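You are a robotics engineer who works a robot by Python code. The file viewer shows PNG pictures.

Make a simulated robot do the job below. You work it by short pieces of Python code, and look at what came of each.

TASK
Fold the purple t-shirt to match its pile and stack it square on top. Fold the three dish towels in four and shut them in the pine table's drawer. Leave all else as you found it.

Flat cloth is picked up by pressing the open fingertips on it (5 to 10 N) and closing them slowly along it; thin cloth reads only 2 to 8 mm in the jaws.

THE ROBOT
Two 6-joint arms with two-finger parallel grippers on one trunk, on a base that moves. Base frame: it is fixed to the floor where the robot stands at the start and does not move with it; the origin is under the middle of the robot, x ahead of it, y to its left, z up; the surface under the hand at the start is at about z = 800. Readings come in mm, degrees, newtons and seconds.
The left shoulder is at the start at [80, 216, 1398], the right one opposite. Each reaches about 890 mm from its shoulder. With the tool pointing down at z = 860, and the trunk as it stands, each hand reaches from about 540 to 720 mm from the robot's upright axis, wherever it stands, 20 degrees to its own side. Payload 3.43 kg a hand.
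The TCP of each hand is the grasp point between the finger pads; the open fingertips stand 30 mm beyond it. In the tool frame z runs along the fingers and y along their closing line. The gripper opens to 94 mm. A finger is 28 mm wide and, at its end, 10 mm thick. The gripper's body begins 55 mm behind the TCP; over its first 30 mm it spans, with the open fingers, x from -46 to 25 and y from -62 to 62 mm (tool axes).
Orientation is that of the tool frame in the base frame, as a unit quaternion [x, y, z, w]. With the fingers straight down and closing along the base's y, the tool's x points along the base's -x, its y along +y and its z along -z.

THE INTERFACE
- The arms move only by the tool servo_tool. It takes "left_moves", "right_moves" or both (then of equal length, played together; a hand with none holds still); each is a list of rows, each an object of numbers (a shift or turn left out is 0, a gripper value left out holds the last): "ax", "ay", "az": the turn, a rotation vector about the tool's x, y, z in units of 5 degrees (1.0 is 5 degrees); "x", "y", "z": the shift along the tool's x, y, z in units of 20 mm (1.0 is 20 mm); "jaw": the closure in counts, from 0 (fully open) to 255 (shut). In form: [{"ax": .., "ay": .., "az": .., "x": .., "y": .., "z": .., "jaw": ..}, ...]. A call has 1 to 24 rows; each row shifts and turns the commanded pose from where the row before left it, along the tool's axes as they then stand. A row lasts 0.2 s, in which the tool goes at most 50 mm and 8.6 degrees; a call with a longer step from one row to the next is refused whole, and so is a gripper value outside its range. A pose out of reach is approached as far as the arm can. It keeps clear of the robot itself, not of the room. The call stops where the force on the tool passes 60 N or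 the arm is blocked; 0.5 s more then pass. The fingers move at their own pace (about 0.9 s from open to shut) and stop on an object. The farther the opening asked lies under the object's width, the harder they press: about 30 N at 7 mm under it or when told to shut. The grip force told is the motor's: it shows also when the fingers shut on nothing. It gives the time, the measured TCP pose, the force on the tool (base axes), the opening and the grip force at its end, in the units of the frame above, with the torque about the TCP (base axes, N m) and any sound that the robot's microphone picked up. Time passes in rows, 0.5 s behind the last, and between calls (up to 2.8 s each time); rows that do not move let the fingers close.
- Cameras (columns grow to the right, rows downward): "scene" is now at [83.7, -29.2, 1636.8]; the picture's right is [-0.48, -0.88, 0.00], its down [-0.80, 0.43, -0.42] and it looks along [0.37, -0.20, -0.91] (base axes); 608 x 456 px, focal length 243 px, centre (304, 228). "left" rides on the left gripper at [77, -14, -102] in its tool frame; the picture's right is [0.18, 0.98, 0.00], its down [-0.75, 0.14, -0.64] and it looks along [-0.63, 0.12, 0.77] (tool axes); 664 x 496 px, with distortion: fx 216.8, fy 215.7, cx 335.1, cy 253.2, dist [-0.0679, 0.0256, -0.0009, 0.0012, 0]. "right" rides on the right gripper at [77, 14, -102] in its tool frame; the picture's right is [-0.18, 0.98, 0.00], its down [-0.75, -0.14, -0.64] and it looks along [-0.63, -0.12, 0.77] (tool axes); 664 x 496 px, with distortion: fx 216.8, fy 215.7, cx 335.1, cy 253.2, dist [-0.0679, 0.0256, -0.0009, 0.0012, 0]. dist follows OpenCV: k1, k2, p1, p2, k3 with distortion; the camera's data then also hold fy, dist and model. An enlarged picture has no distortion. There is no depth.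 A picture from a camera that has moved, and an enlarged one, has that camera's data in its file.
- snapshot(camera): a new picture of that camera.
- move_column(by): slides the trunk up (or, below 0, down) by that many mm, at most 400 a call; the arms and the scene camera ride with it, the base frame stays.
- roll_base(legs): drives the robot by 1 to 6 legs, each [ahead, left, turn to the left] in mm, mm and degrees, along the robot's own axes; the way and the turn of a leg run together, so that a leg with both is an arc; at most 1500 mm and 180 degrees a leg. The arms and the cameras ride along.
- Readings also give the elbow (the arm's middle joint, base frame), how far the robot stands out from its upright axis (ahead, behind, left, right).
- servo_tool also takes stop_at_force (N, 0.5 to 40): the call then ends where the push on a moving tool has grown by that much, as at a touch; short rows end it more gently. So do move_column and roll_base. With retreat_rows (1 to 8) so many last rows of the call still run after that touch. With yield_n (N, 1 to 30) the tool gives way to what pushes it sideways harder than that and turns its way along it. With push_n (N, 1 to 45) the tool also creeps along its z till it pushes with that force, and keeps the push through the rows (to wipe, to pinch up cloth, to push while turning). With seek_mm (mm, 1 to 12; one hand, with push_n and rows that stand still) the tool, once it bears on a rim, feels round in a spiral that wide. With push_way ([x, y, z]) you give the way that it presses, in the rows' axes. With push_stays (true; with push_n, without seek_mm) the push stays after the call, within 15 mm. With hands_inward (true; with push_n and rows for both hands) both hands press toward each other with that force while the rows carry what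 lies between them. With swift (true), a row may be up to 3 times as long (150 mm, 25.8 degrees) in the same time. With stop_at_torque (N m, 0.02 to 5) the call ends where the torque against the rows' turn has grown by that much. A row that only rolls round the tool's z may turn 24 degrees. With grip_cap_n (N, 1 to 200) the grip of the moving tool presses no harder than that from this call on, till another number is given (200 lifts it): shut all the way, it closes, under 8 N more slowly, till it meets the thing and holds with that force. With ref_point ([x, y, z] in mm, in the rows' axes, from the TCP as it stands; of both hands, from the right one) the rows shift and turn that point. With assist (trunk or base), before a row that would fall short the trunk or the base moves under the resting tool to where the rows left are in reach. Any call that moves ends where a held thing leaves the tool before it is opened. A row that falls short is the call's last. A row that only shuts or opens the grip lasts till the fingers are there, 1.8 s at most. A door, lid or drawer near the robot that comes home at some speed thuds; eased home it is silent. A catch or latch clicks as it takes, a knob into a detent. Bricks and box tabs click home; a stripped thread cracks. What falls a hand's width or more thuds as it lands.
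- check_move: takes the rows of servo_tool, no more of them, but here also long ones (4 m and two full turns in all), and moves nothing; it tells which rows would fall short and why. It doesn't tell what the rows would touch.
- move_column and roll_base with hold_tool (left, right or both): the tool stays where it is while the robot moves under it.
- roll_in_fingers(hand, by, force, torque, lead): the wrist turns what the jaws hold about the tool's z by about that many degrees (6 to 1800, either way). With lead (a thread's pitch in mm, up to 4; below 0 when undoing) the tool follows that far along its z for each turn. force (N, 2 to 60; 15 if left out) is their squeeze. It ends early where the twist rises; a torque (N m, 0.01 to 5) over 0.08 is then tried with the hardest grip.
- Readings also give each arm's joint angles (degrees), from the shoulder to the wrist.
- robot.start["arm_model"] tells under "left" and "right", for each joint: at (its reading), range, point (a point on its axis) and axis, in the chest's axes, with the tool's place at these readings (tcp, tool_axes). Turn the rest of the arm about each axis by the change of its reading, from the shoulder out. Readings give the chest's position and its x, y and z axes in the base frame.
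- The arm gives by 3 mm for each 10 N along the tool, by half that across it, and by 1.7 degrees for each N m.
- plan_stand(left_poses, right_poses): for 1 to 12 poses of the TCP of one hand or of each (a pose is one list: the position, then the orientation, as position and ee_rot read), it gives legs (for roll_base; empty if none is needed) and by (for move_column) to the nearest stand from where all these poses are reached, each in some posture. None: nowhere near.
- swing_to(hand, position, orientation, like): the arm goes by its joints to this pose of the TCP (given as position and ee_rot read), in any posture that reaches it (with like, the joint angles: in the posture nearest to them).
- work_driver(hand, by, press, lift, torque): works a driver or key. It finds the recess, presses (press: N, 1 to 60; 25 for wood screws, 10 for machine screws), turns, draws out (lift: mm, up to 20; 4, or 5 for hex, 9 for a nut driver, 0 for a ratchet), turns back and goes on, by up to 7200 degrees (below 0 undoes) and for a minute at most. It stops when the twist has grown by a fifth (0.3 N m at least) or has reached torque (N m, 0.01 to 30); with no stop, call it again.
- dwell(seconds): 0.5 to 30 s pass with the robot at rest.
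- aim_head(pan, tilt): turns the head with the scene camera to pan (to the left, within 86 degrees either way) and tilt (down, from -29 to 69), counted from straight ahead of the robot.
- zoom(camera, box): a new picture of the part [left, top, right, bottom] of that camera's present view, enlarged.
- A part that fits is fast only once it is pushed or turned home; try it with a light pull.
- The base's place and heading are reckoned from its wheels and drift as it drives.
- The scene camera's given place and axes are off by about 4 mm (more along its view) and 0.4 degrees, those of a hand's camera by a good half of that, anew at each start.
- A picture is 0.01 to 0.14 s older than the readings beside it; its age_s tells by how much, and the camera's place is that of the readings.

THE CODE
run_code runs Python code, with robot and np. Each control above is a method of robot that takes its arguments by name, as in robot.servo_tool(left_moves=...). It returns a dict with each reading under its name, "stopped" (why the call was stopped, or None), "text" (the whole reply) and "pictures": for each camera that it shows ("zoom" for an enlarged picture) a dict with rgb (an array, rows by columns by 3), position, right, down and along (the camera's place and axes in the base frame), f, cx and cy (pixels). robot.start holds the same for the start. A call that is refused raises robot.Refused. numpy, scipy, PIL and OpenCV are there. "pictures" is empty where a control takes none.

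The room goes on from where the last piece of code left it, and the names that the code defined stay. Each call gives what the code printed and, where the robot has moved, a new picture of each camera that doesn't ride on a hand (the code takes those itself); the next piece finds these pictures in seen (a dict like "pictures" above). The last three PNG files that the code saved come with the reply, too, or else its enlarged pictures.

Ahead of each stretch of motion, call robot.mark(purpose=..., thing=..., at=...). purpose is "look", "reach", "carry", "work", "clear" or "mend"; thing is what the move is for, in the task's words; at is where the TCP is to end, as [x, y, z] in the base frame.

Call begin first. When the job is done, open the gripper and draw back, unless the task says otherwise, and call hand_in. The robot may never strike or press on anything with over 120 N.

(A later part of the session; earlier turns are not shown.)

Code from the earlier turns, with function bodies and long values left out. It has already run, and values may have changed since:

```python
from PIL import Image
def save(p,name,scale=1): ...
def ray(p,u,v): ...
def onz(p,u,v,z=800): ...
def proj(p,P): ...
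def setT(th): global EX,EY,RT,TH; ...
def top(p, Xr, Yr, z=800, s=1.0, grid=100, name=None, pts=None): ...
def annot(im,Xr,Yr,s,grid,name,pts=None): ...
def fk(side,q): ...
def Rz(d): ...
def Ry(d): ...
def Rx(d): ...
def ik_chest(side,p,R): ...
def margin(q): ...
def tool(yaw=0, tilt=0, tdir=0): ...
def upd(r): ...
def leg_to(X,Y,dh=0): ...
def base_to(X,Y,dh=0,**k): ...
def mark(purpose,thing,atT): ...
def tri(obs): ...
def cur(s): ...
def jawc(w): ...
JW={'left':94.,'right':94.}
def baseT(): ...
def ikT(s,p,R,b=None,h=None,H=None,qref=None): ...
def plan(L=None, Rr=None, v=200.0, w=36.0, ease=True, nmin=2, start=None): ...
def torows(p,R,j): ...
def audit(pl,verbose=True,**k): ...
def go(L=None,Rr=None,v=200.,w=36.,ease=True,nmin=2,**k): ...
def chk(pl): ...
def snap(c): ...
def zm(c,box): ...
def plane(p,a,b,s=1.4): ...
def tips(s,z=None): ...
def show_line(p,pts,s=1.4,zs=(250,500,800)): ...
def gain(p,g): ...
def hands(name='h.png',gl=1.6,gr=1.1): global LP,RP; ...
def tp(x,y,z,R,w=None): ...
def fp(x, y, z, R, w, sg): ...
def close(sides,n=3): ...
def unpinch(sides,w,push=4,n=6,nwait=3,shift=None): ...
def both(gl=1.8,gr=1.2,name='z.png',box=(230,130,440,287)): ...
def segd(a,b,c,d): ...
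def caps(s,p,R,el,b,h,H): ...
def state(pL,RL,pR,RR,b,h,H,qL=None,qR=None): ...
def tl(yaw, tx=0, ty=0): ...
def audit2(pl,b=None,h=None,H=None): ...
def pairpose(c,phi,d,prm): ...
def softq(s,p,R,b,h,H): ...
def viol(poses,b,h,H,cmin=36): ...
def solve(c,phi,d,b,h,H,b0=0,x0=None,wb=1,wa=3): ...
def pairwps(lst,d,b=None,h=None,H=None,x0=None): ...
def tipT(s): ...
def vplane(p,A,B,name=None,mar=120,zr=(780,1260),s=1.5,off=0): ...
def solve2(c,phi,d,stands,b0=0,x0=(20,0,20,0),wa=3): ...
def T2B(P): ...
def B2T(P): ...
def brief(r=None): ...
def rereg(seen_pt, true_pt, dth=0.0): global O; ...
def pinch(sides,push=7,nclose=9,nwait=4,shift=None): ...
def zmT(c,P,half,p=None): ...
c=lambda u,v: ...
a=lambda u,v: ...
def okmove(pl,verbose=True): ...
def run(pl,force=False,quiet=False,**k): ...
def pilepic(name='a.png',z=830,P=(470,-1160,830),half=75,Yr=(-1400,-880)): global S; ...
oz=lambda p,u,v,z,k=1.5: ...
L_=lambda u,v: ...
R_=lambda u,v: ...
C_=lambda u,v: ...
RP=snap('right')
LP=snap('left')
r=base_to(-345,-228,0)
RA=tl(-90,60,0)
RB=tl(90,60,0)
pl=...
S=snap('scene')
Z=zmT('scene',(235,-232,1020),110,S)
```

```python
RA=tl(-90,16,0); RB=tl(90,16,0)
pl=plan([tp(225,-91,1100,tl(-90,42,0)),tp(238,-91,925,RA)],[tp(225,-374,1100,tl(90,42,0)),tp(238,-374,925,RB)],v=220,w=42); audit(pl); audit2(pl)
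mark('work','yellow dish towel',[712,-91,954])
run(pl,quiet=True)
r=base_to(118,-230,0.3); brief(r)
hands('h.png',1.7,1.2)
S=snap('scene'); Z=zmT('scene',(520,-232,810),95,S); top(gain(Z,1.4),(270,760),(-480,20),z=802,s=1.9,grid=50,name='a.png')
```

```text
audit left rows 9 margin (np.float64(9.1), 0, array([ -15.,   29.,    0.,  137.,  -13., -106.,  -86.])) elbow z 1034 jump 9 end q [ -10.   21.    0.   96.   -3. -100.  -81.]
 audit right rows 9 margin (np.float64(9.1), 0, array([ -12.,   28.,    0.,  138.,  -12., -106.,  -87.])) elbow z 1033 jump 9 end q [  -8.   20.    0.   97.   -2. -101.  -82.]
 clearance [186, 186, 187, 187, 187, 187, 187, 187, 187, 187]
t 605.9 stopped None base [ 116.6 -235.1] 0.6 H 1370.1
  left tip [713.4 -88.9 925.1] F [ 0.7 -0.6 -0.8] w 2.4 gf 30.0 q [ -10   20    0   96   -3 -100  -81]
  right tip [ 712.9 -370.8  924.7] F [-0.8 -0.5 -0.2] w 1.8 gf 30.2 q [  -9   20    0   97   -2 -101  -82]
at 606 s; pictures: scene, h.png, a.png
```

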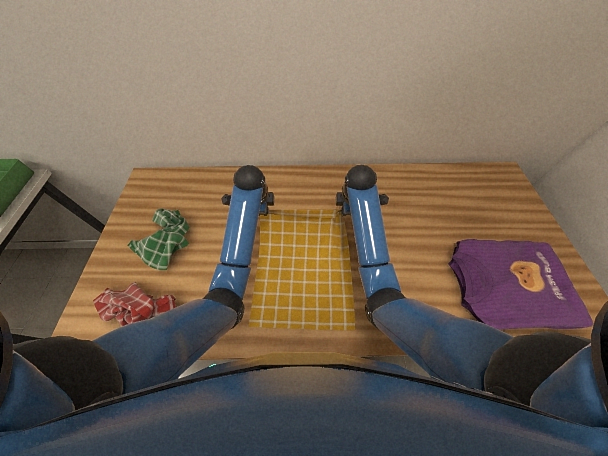

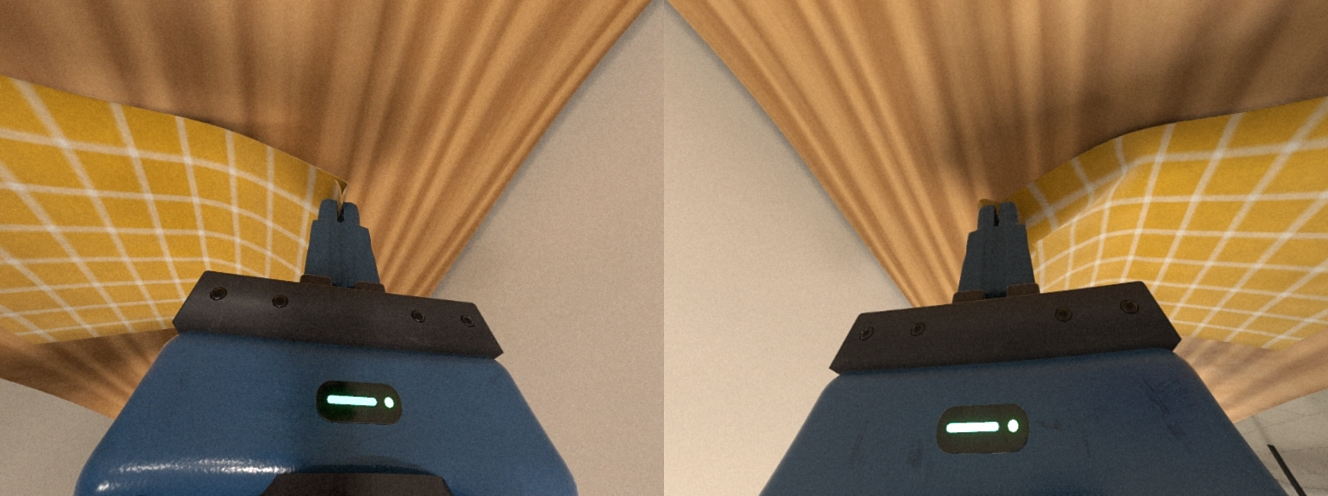

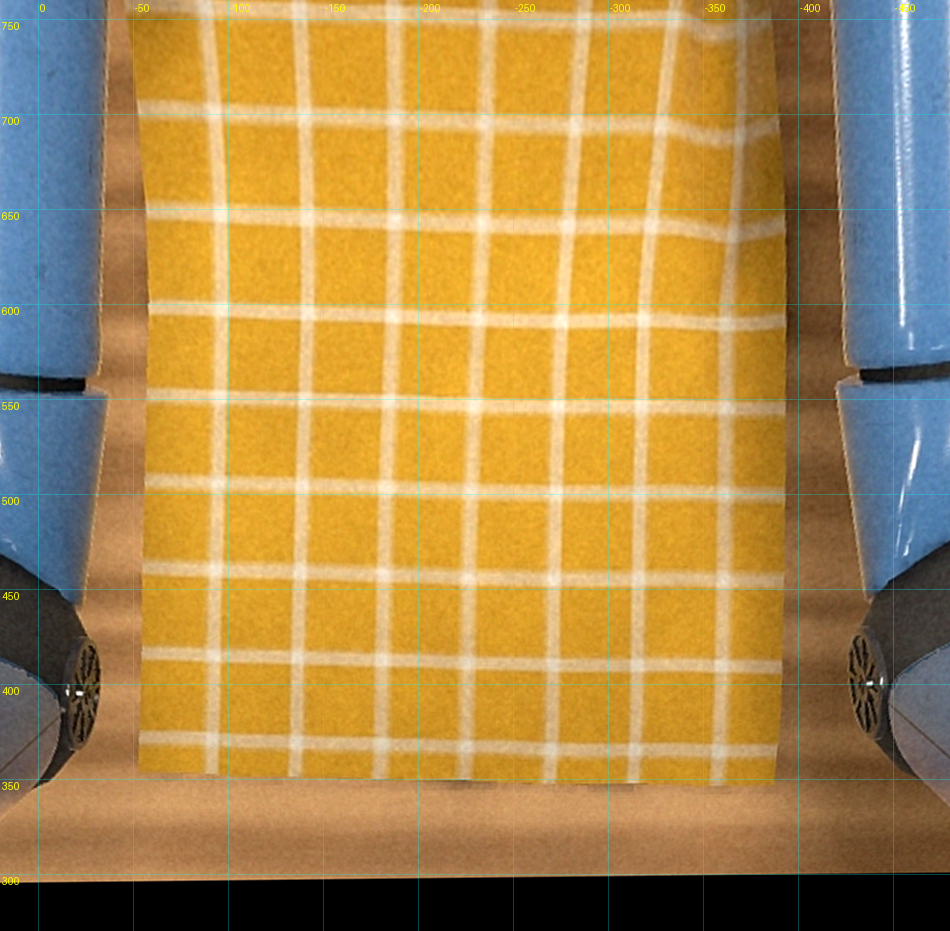

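```python
mark('work','yellow dish towel',[398,-80,838])
r=base_to(-95,-232,0.4)
RA=tl(-91,22,0); RB=tl(89,22,0)
pl=plan([tp(455,-84,895,RA),tp(418,-82,850,RA)],[tp(445,-365,895,RB),tp(403,-364,850,RB)],v=130); audit(pl); audit2(pl)
run(pl)
hands('h.png',1.7,1.2)
top(gain(LP,1.7),(300,480),(-180,0),z=803,s=4.5,grid=20,name='a.png')
top(gain(RP,1.2),(300,480),(-450,-270),z=803,s=4.5,grid=20,name='b.png')
```

```text
audit left rows 6 margin (np.float64(14.7), 0, array([ -10.,   20.,    0.,   96.,   -2., -100.,  -81.])) elbow z 1009 jump 5 end q [-11.   1.   0. 106.  -4. -86. -81.]
 audit right rows 6 margin (np.float64(14.0), 0, array([  -9.,   20.,    0.,   97.,   -3., -101.,  -81.])) elbow z 1007 jump 5 end q [-13.  -1.   0. 109.  -5. -86. -75.]
 clearance [186, 186, 185, 185, 186, 186, 186]
t 609.9 stopped None base [ -98.3 -232.8] 0.7 H 1370.1
  left tip [418.7 -81.7 849.6] F [0.3 0.1 0.8] w 2.4 gf 29.9 q [-12   1   0 106  -4 -86 -80]
  right tip [ 403.6 -363.8  849.9] F [-0.3 -0.3  0.7] w 1.8 gf 29.7 q [-13  -1   0 109  -5 -86 -76]
  err left [ 0.8  0.4 -0.3] 0.3
  err right [ 0.6  0.3 -0.1] 0.2
at 610 s; pictures: scene, h.png, a.png, b.png
```

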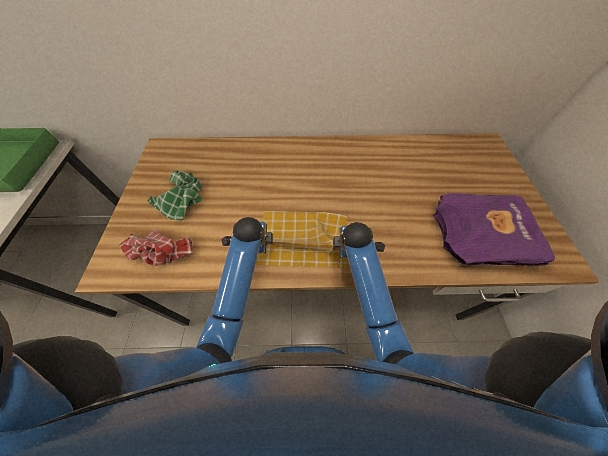

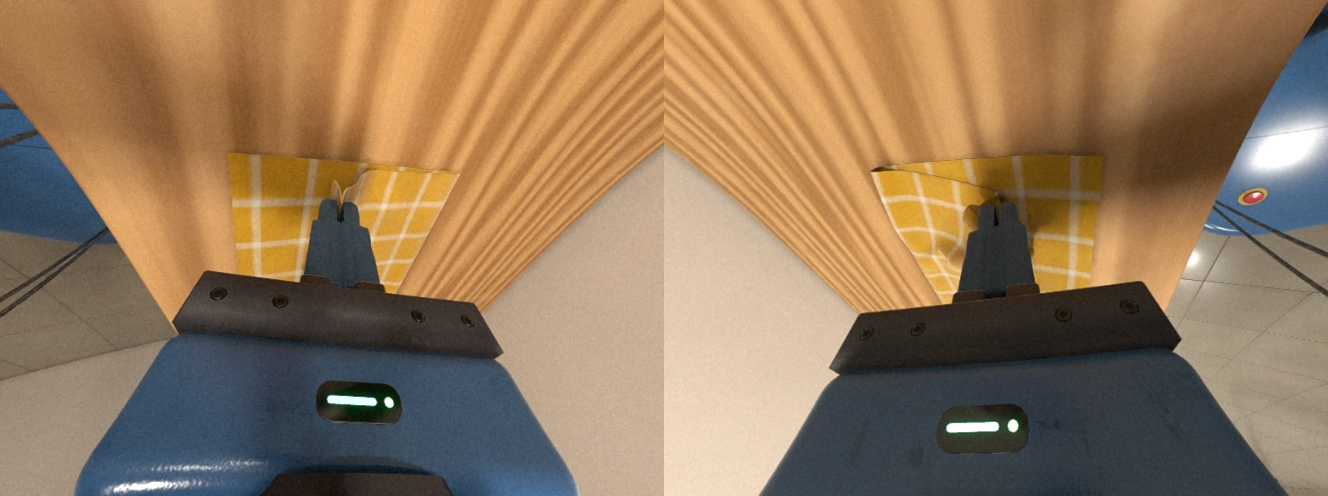

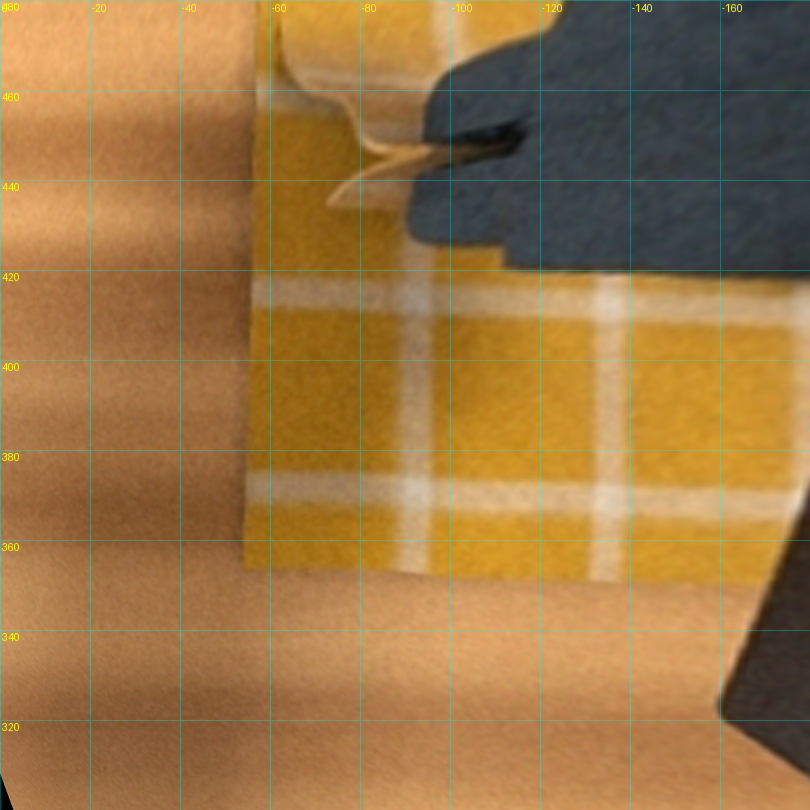

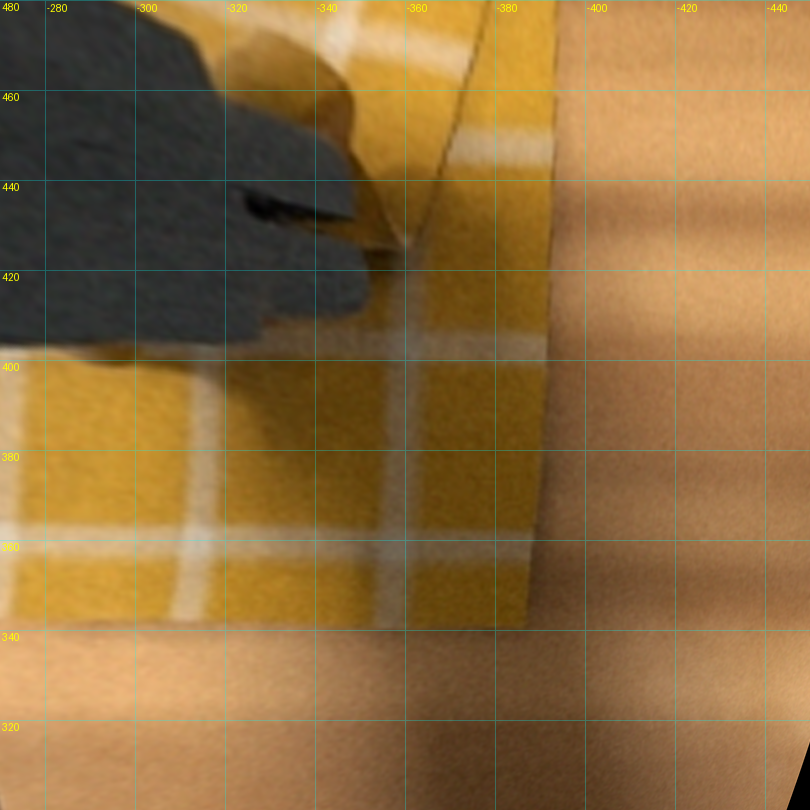

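```python
def release(sides,ws=(10,16,22,24)):
    upd(robot.servo_tool(**{s+'_moves':[dict(jaw=jawc(w)) for w in ws] for s in sides}))
    for s in sides: JW[s]=float(ws[-1])
RA=tl(-92,26,0); RB=tl(88,26,0)
pl=plan([tp(402,-77,830,RA),tp(396,-76,815,RA)],[tp(381,-362,830,RB),tp(374,-361,815,RB)],v=70); audit(pl)
run(pl,quiet=True)
release(['left','right'])
mark('clear','yellow dish towel',[370,-76,930])
pl=plan([tp(382,-76,845,RA,26),tp(380,-50,910,tl(-92,15,0),36)],[tp(360,-361,845,RB,26),tp(358,-390,910,tl(88,15,0),36)],v=120); audit(pl)
run(pl)
S=snap('scene'); Z=zmT('scene',(460,-222,805),75,S); top(gain(Z,1.4),(280,640),(-450,0),z=804,s=2.2,grid=50,name='a.png')
hands('h.png',1.7,1.2)
```

```text
audit left rows 5 margin (np.float64(29.2), 0, array([-11.,   1.,   0., 106.,  -4., -86., -81.])) elbow z 1006 jump 3 end q [-11.  -6.   0. 106.  -5. -75. -81.]
 audit right rows 5 margin (np.float64(28.8), 0, array([-14.,  -1.,   0., 109.,  -5., -86., -75.])) elbow z 1006 jump 3 end q [-16.  -9.   0. 109.  -8. -75. -71.]
 audit left rows 6 margin (np.float64(9.8), 6, array([  -6.,    2.,    0.,  118.,   -2., -105.,  -87.])) elbow z 1006 jump 7 end q [  -6.    2.    0.  118.   -2. -105.  -87.]
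 audit right rows 6 margin (np.float64(9.1), 6, array([ -10.,   -2.,    0.,  122.,   -3., -106.,  -79.])) elbow z 1006 jump 7 end q [ -10.   -2.    0.  122.   -3. -106.  -79.]
t 614.8 stopped None base [ -98.3 -232.8] 0.7 H 1370.1
  left tip [380.1 -49.2 910.7] F [1.3 0.5 0.4] w 34.3 gf 0.1 q [  -7    2    0  118   -2 -106  -86]
  right tip [ 358.6 -389.6  910.9] F [-0.6 -0.2  1.4] w 34.6 gf 0.1 q [  -9   -2    0  123   -2 -106  -79]
  err left [0.1 0.8 0.7] 0.1
  err right [0.5 0.3 0.8] 0.3
at 615 s; pictures: scene, a.png, h.png
```

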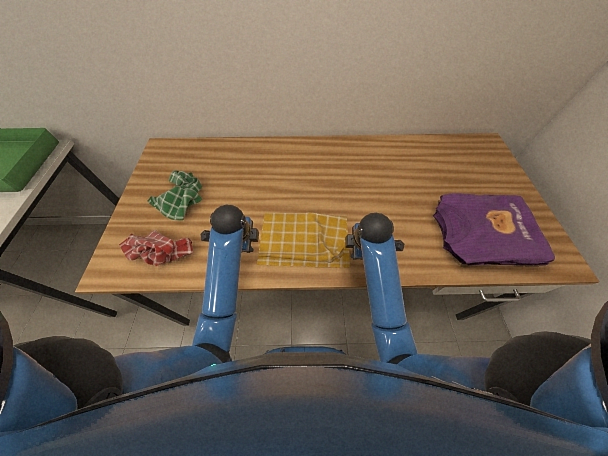

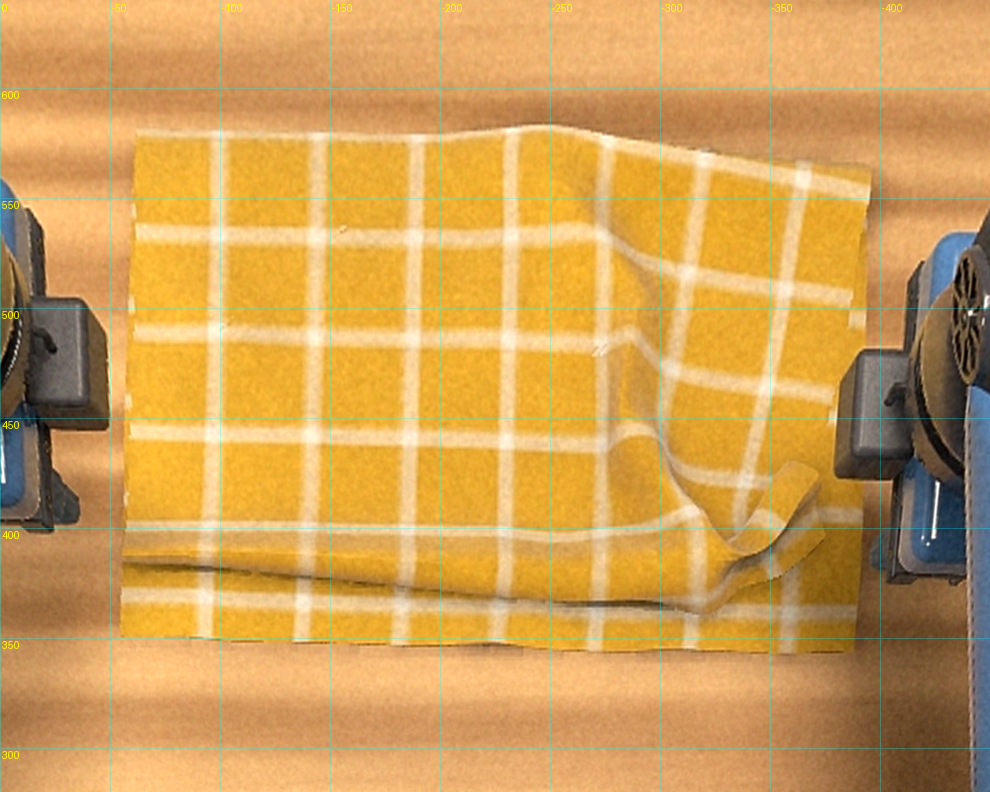

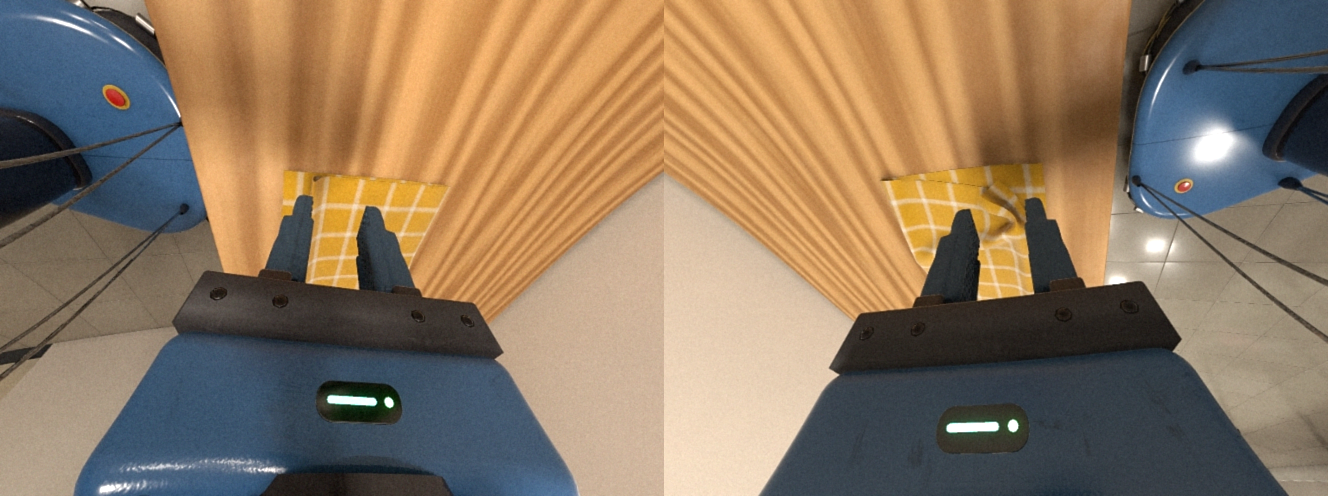

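```python
Z3=zmT('left',(390,-75,810),36,LP); Z1=zmT('right',(400,-345,810),48,RP)
Image.fromarray(np.hstack([gain(Z3,1.8)['rgb'],gain(Z1,1.3)['rgb']])).save('a.png')
Za=zmT('scene',(395,-85,805),16,S); Zb=zmT('scene',(400,-340,805),22,S)
Image.fromarray(np.hstack([gain(Za,1.4)['rgb'],gain(Zb,1.4)['rgb']])).save('b.png')
```

```text
at 615 s; pictures: a.png, b.png
```

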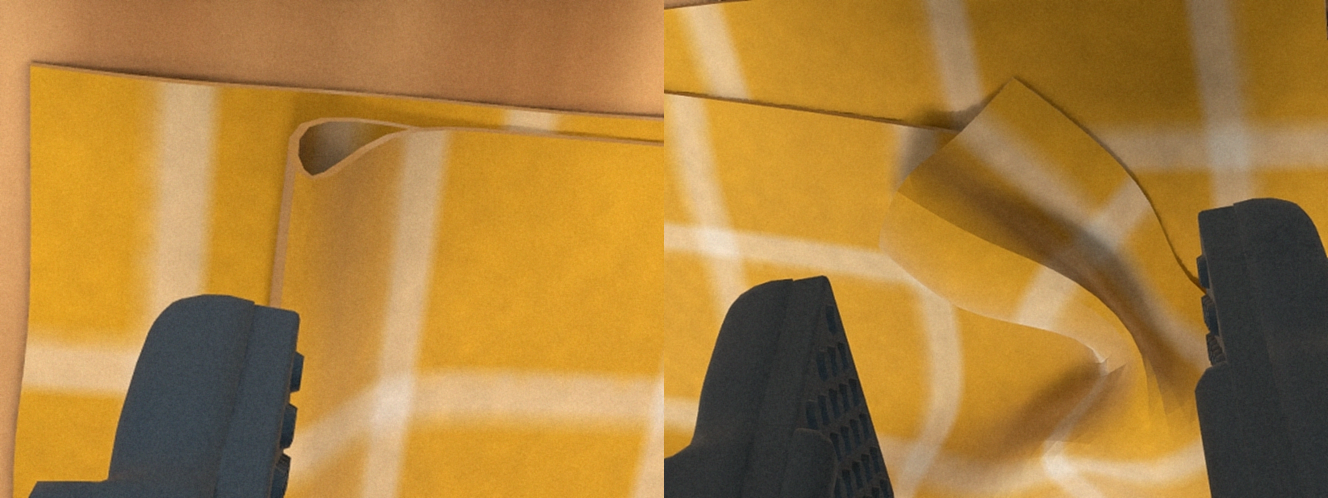

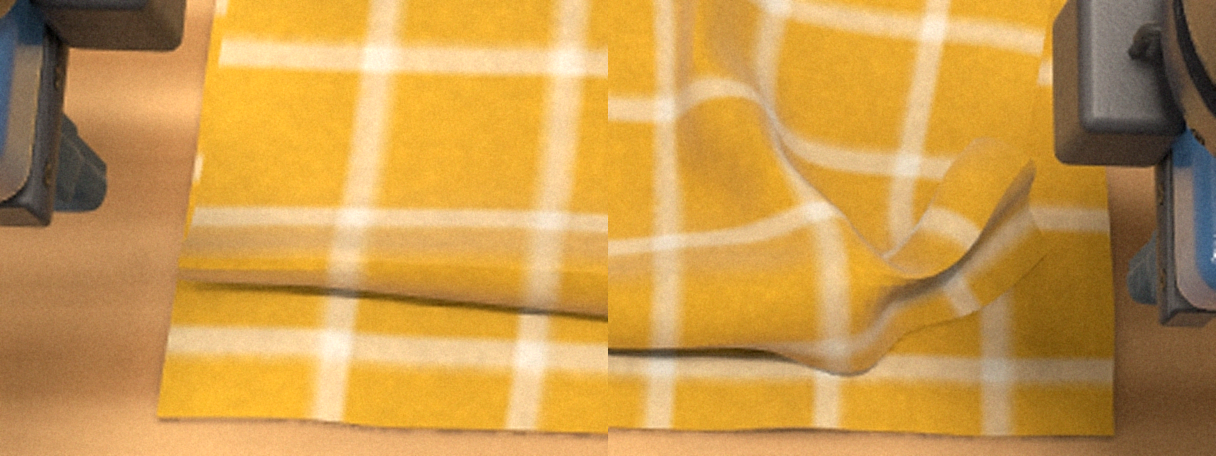

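```python
mark('mend','yellow dish towel',[567,-80,833])
r=base_to(-20,-230,0.5)
RA=tl(-91,3,0); RB=tl(86,3,0)
pl=plan([tp(530,-72,895,tl(-91,8,0),30),tp(566,-80,865,RA,30)],[tp(515,-380,895,tl(87,8,0),30),tp(553,-374,865,RB,30)],v=150); audit(pl)
run(pl)
hands('h.png',1.7,1.2)
top(gain(LP,1.7),(500,640),(-170,-30),z=805,s=5,grid=20,name='a.png')
top(gain(RP,1.2),(500,640),(-430,-290),z=805,s=5,grid=20,name='b.png')
```

```text
audit left rows 6 margin (np.float64(8.2), 2, array([  -8.,    9.,    0.,  109.,   -1., -107.,  -85.])) elbow z 1009 jump 9 end q [  -8.   24.    0.   80.   -0. -102.  -83.]
 audit right rows 6 margin (np.float64(7.5), 3, array([  -8.,   11.,    0.,  106.,   -1., -108.,  -79.])) elbow z 1007 jump 9 end q [  -8.   21.    0.   85.   -0. -103.  -78.]
t 618.3 stopped None base [ -18.8 -228.9] 0.6 H 1370.1
  left tip [565.4 -80.  865.5] F [ 1.5  0.7 -1.4] w 30.4 gf 0.1 q [  -8   24    0   80    0 -102  -83]
  right tip [ 552.8 -373.8  865.7] F [ 0.7 -1.5  0.2] w 29.7 gf 0.1 q [  -8   22    0   84    0 -103  -78]
  err left [-0.6  0.   0.5] 0.2
  err right [-0.1  0.2  0.7] 0.2
at 618 s; pictures: scene, h.png, a.png, b.png
```

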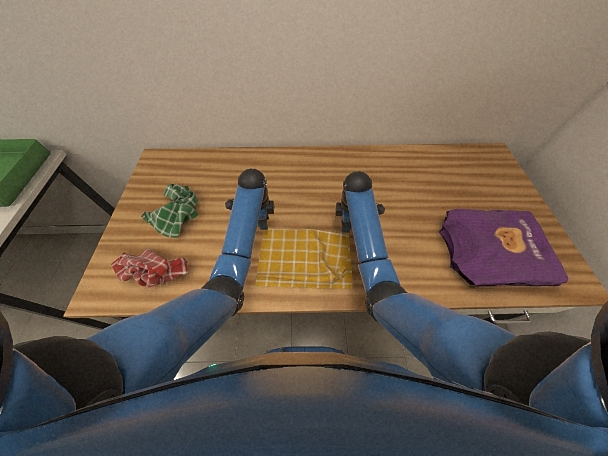

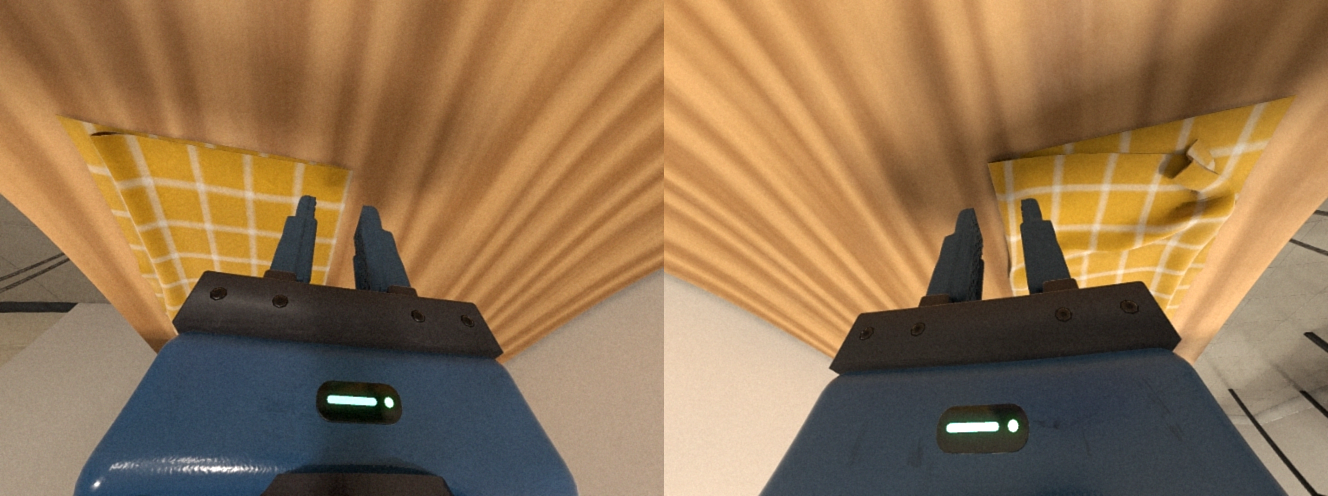

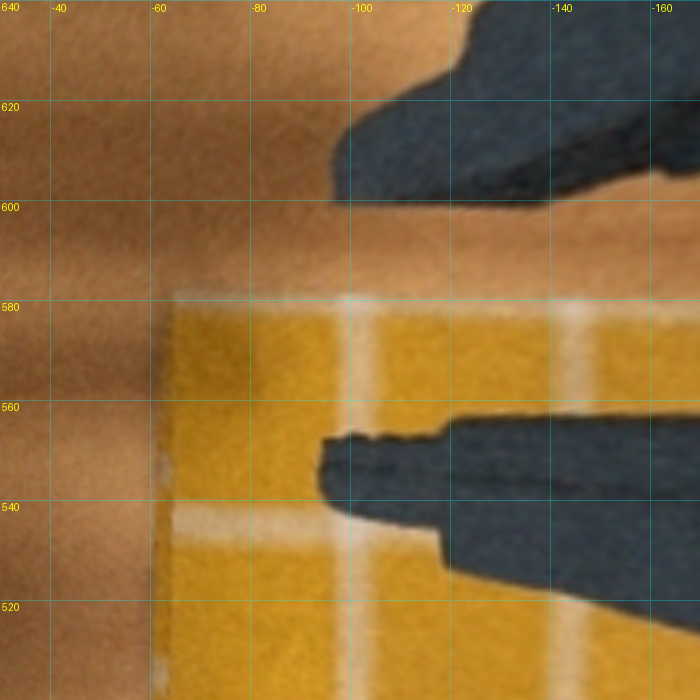

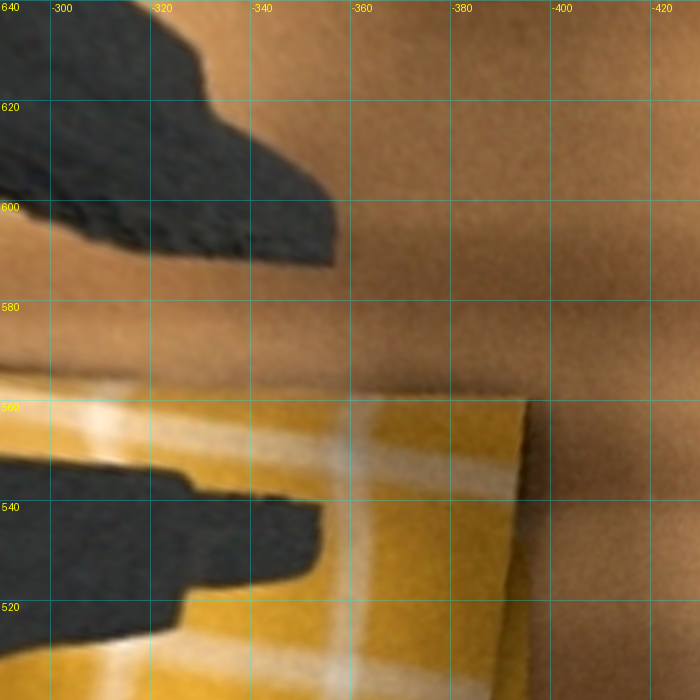

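```python
def pinch2(spec,push=6,nclose=7,nwait=3):
    # spec: side -> shift of the hand along its tool y (mm) while closing
    mv={}
    for s,sh in spec.items():
        w0=JW[s]; rows=[dict(jaw=jawc(w0)) for _ in range(nwait)]
        rows+=[dict(jaw=jawc(w0*(1-(i+1)/nclose)),y=sh/20/nclose) for i in range(nclose)]+[dict(jaw=255)]*3
        mv[s+'_moves']=rows
    r=upd(robot.servo_tool(push_n=push,**mv))
    if r['stopped']:
        print('  (stopped:',r['stopped'],')')
        r=upd(robot.servo_tool(push_n=push,**{s+'_moves':[dict(jaw=255)]*4 for s in spec}))
    for s in spec: JW[s]=0.
    brief(r); return r
RA=tl(-91,0,0); RB=tl(87,0,0)
go([tp(570,-81,830,RA,30),tp(570,-81,807,RA,30)],[tp(548,-376,830,RB,32),tp(548,-376,807,RB,32)],v=90,quiet=True)
pinch2({'left':-13,'right':0},push=5)
both(1.9,1.3)
```

```text
t 622.5 stopped None base [ -18.7 -228.9] 0.6 H 1370.1
  left tip [558.5 -80.9 802.5] F [2.3 0.8 4.6] w 2.8 gf 11.0 q [ -8  25   0  68   0 -93 -83]
  right tip [ 548.  -376.5  802.6] F [ 1.4 -1.4  5.2] w 2.4 gf 30.2 q [ -7  22   0  72   0 -94 -80]
at 623 s; pictures: scene, z.png
```

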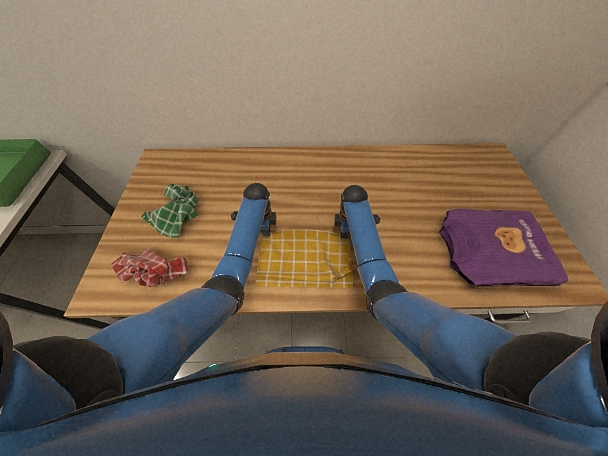

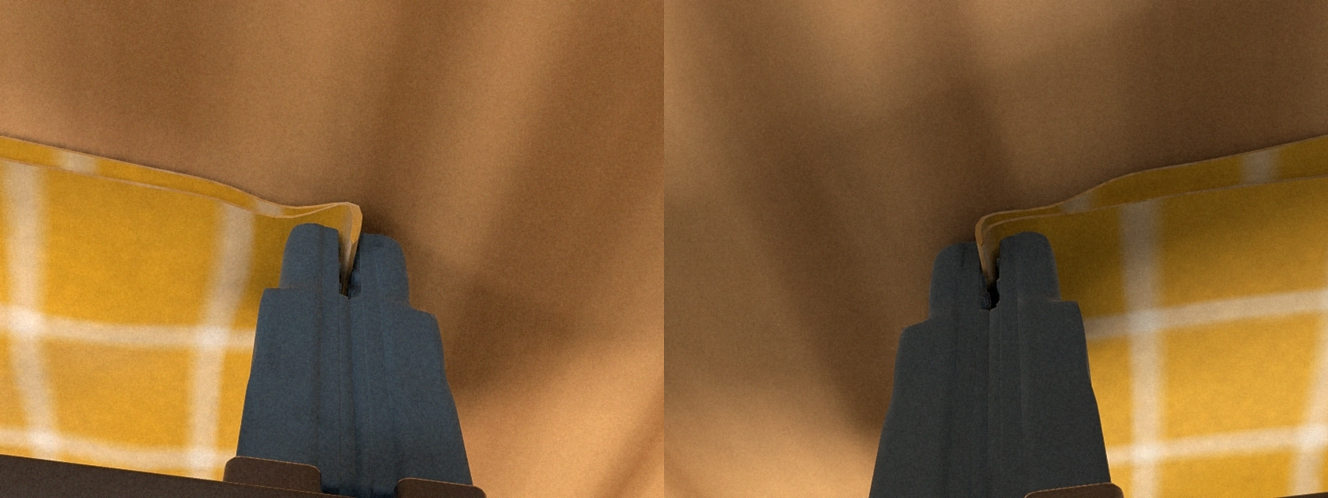

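```python
RA=tl(-90,36,0); RB=tl(90,36,0)
pl=plan([tp(560,-81,850,tl(-91,6,0)),tp(575,-81,960,tl(-90,22,0)),tp(610,-81,1055,RA)],[tp(552,-376,850,tl(88,6,0)),tp(573,-376,960,tl(90,22,0)),tp(610,-376,1055,RB)],v=170,w=40); audit(pl)
run(pl)
hands('h.png',1.7,1.2)
S=snap('scene'); Z=zmT('scene',(610,-228,930),70,S); save(gain(Z,1.5),'a.png',1.5)
```

```text
audit left rows 9 margin (np.float64(13.9), 6, array([ -10.,   18.,    0.,  108.,   -4., -101.,  -82.])) elbow z 1037 jump 9 end q [-10.  22.   0. 113.  -6. -99. -83.]
 audit right rows 9 margin (np.float64(13.5), 6, array([  -9.,   17.,    0.,  109.,   -4., -102.,  -82.])) elbow z 1034 jump 8 end q [  -9.   21.    0.  114.   -6. -100.  -83.]
t 624.7 stopped None base [ -18.7 -228.9] 0.6 H 1370.1
  left tip [ 610.2  -81.7 1051.4] F [ 0.3  0.7 -1.5] w 2.8 gf 10.3 q [-10  22   0 112  -6 -99 -83]
  right tip [ 609.8 -375.5 1053.5] F [-2.1 -0.7  0.6] w 2.4 gf 29.9 q [ -9  21   0 114  -6 -99 -83]
  err left [ 0.5 -0.7 -3.5] 0.6
  err right [-0.2  0.6 -1.5] 0.3
at 626 s; pictures: scene, h.png, a.png
```

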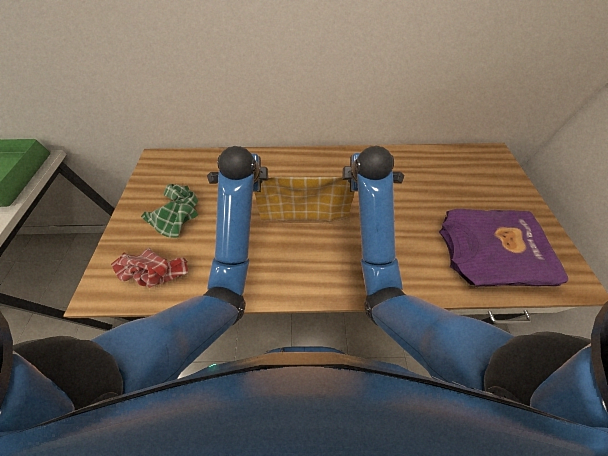

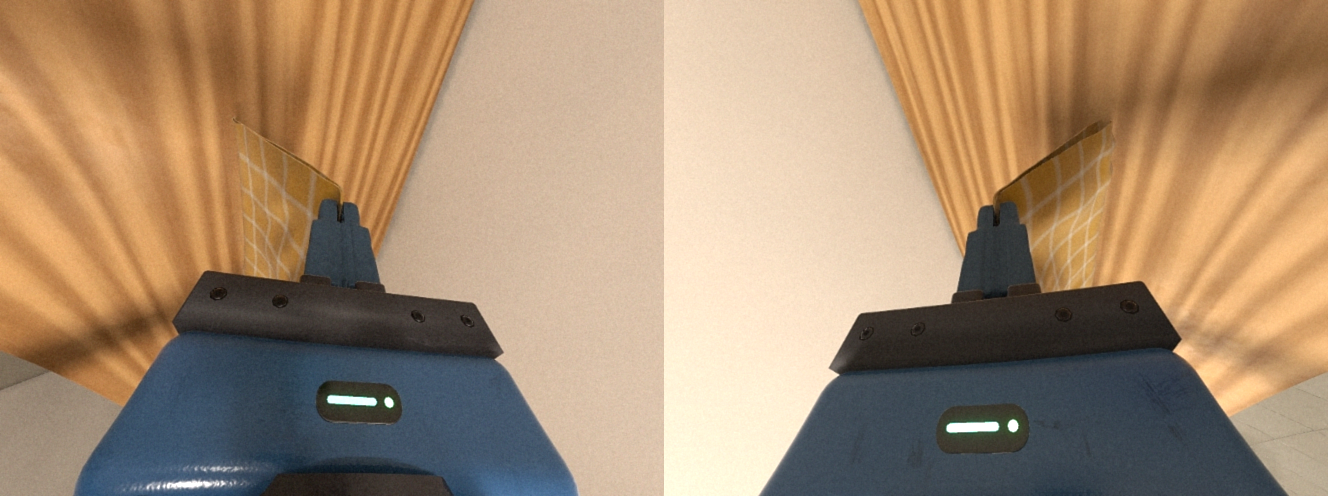

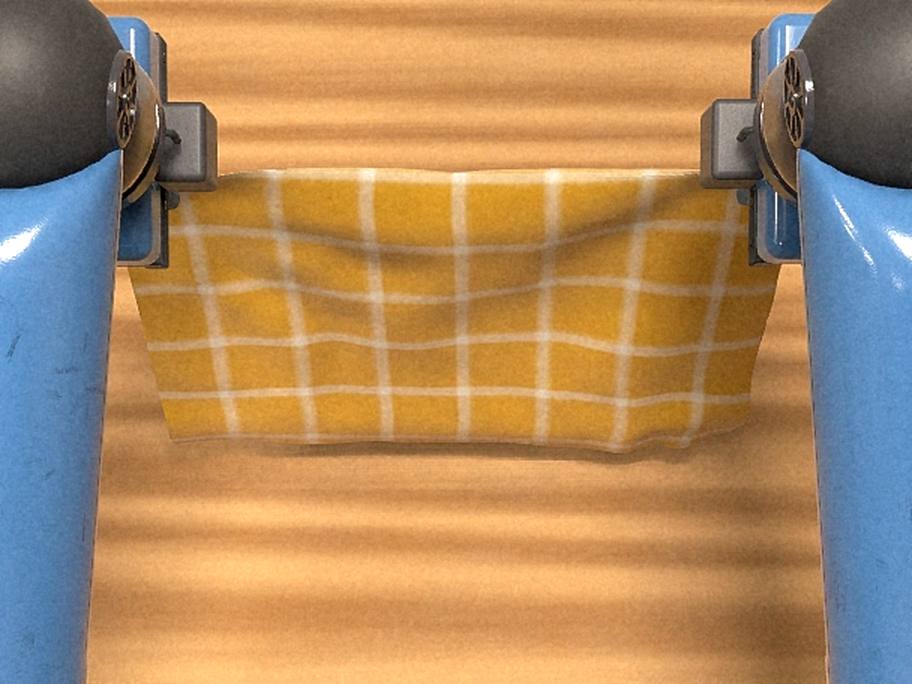

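```python
Z3=zm('left',(200,95,290,162)); Z1=zm('right',(400,95,490,162))
Image.fromarray(np.hstack([gain(Z3,2.0)['rgb'],gain(Z1,1.4)['rgb']])).save('a.png')
Z=zmT('scene',(605,-228,835),48,S); save(gain(Z,1.6),'b.png',1.5)
```

```text
at 630 s; pictures: a.png, b.png
```

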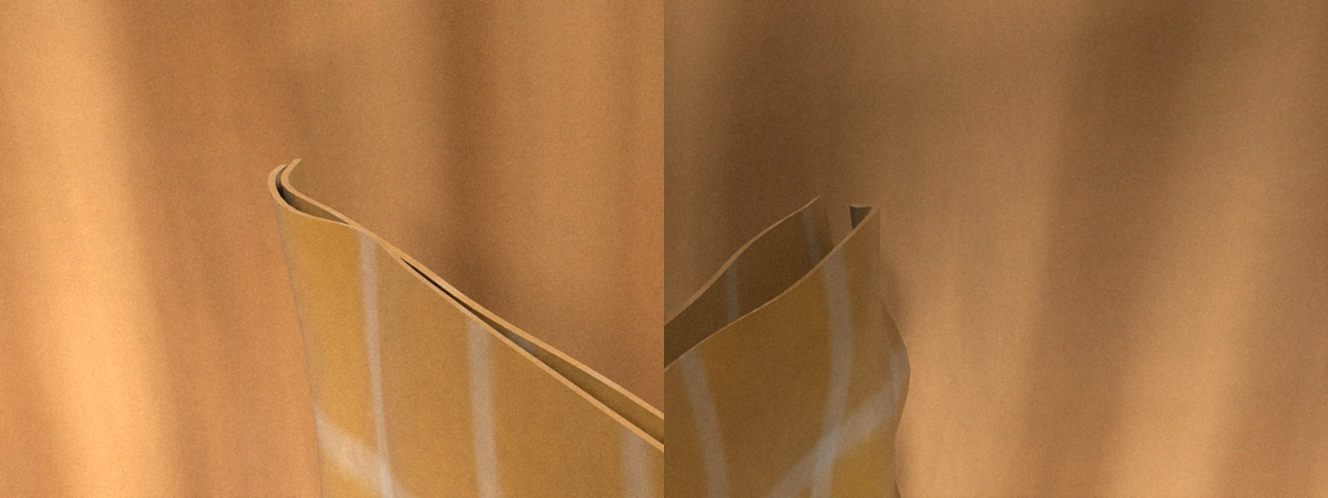

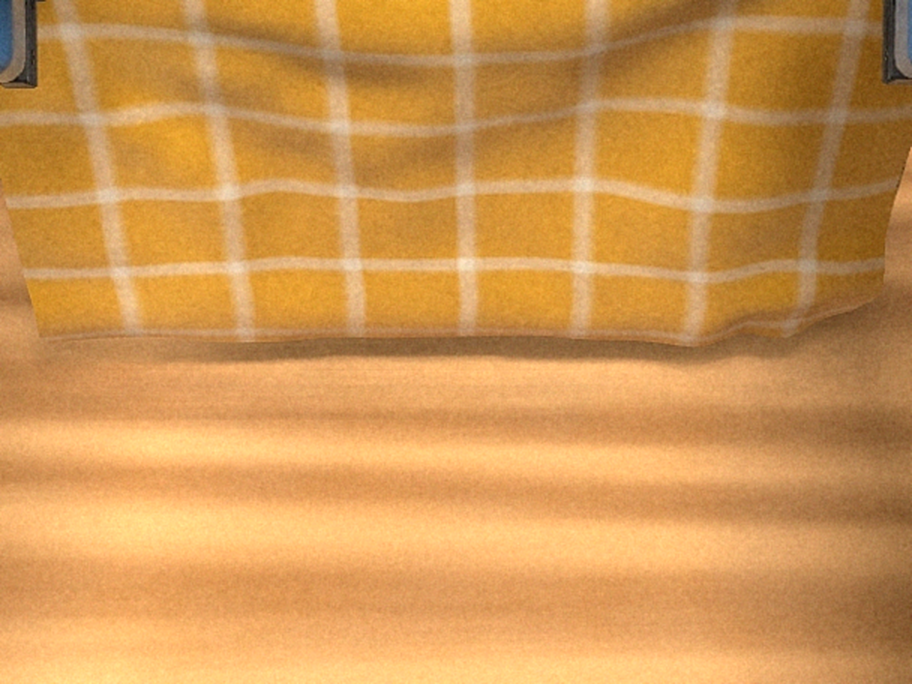

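```python
RA=tl(-90,18,0); RB=tl(90,18,0)
pl=plan([tp(585,-81,1020,tl(-90,33,0)),tp(500,-80,920,tl(-90,24,0)),tp(410,-80,840,RA),tp(362,-80,811,RA)],[tp(585,-376,1020,tl(90,33,0)),tp(500,-377,920,tl(90,24,0)),tp(410,-377,840,RB),tp(362,-377,811,RB)],v=150,w=40); audit(pl)
mark('work','yellow dish towel',[353,-80,840])
run(pl)
hands('h.png',1.7,1.2)
S=snap('scene'); Z=zmT('scene',(470,-228,805),75,S); top(gain(Z,1.4),(280,640),(-450,0),z=804,s=2.2,grid=50,name='a.png')
```

```text
audit left rows 13 margin (np.float64(15.7), 0, array([-10.,  22.,   0., 113.,  -6., -99., -83.])) elbow z 1006 jump 4 end q [-17. -18.   0. 119.  -5. -83. -74.]
 audit right rows 13 margin (np.float64(15.6), 0, array([ -9.,  21.,   0., 114.,  -6., -99., -83.])) elbow z 1006 jump 4 end q [-16. -19.   0. 119.  -5. -83. -74.]
t 632.9 stopped None base [ -18.8 -228.9] 0.6 H 1370.1
  left tip [362.5 -81.1 809.6] F [ 0.8 -0.3 -0.1] w 2.8 gf 10.5 q [-18 -18   0 118  -6 -82 -73]
  right tip [ 361.6 -377.8  810.7] F [0.5 0.1 3.5] w 2.4 gf 30.1 q [-15 -19   0 119  -5 -83 -74]
  err left [ 0.3 -1.2 -1.4] 0.5
  err right [-0.4 -0.7 -0.3] 0.3
at 633 s; pictures: scene, h.png, a.png
```

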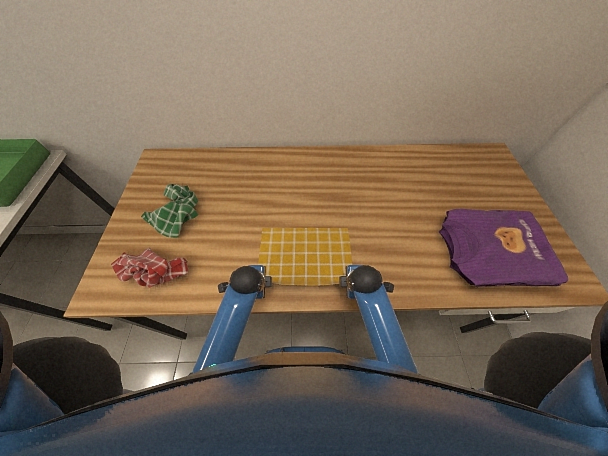

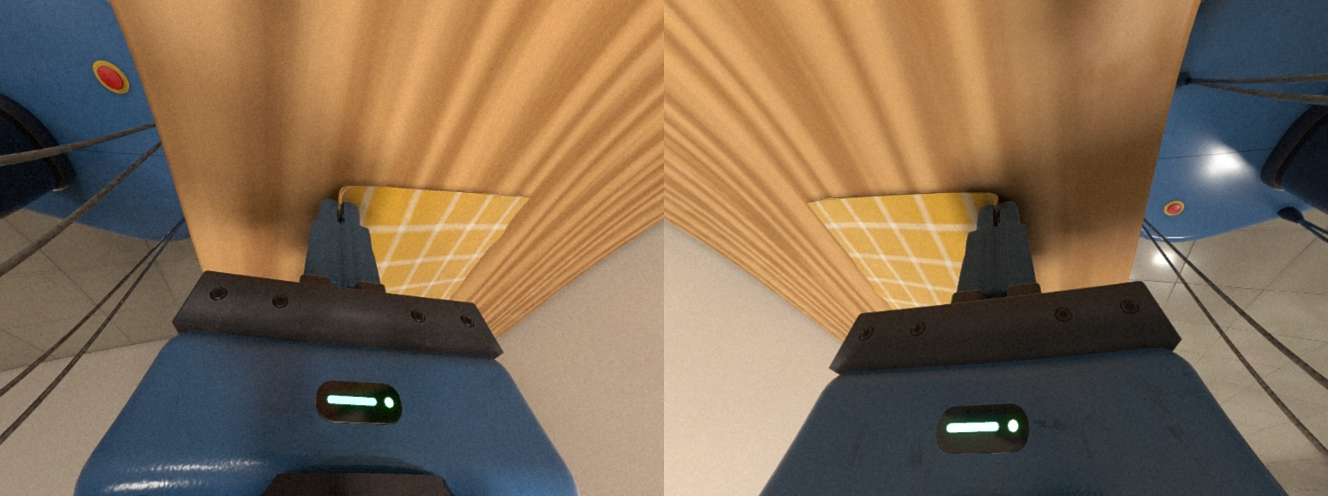

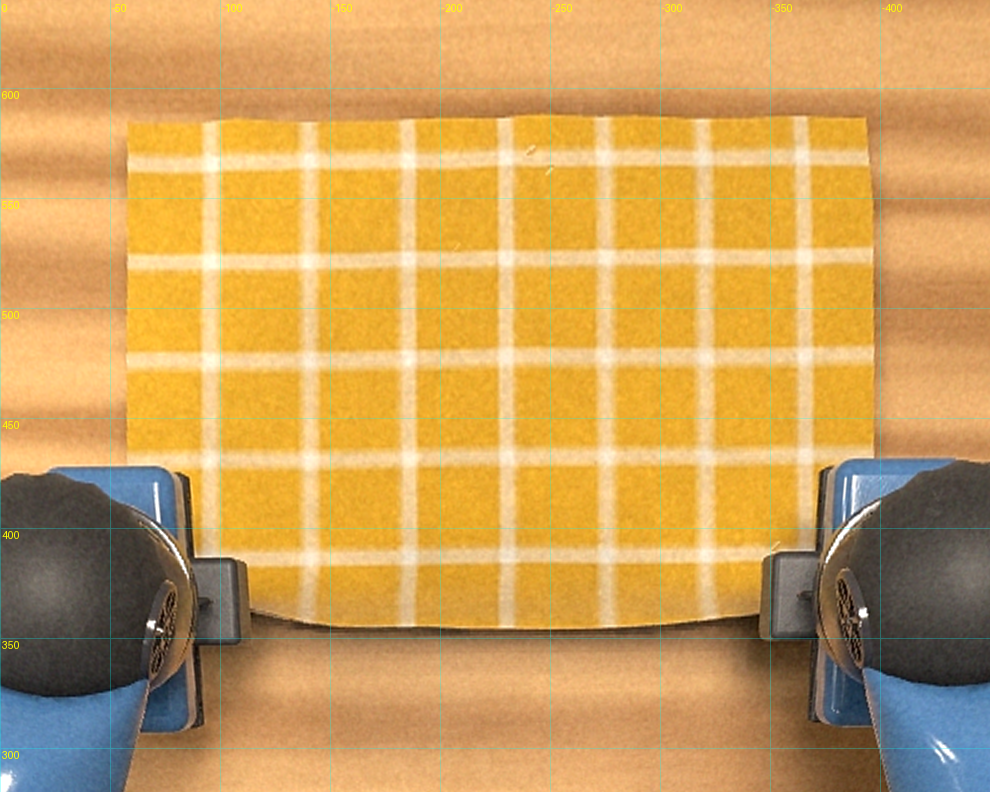

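```python
release(['left','right'],ws=(10,18,26,26))
mark('clear','yellow dish towel',[350,-80,930])
pl=plan([tp(352,-81,840,RA,28),tp(400,-70,920,tl(-90,22,0),44)],[tp(351,-378,840,RB,28),tp(400,-400,920,tl(90,30,0),34)],v=150); audit(pl)
run(pl,quiet=True)
mark('reach','the drawer',[243,-954,735])
r=base_to(-400,-700,0); brief(r)
S=snap('scene'); Z=zmT('scene',(470,-228,805),60,S); top(gain(Z,1.4),(280,640),(-450,0),z=804,s=2.0,grid=50,name='a.png')
ZH=zmT('scene',(280,-950,730),75,S); save(gain(ZH,1.6),'b.png',1.5)
```

```text
audit left rows 6 margin (np.float64(15.2), 5, array([-14., -13.,   0., 132.,  -5., -98., -78.])) elbow z 1007 jump 4 end q [-13. -11.   0. 132.  -5. -99. -79.]
 audit right rows 6 margin (np.float64(12.3), 6, array([-11., -18.,   0., 135.,  -6., -87., -80.])) elbow z 1014 jump 4 end q [-11. -18.   0. 135.  -6. -87. -80.]
t 641.6 stopped None base [-408.9 -718.2] 0.3 H 1370.1
  left tip [  14.1 -561.5  919.9] F [ 2.1 -0.1 -0.4] w 44.8 gf 0.0 q [-13 -11   0 132  -4 -99 -79]
  right tip [  12.3 -892.2  919.7] F [-0.3 -1.2  1.4] w 33.2 gf 0.1 q [-10 -18   0 134  -5 -87 -81]
at 642 s; pictures: scene, a.png, b.png
```

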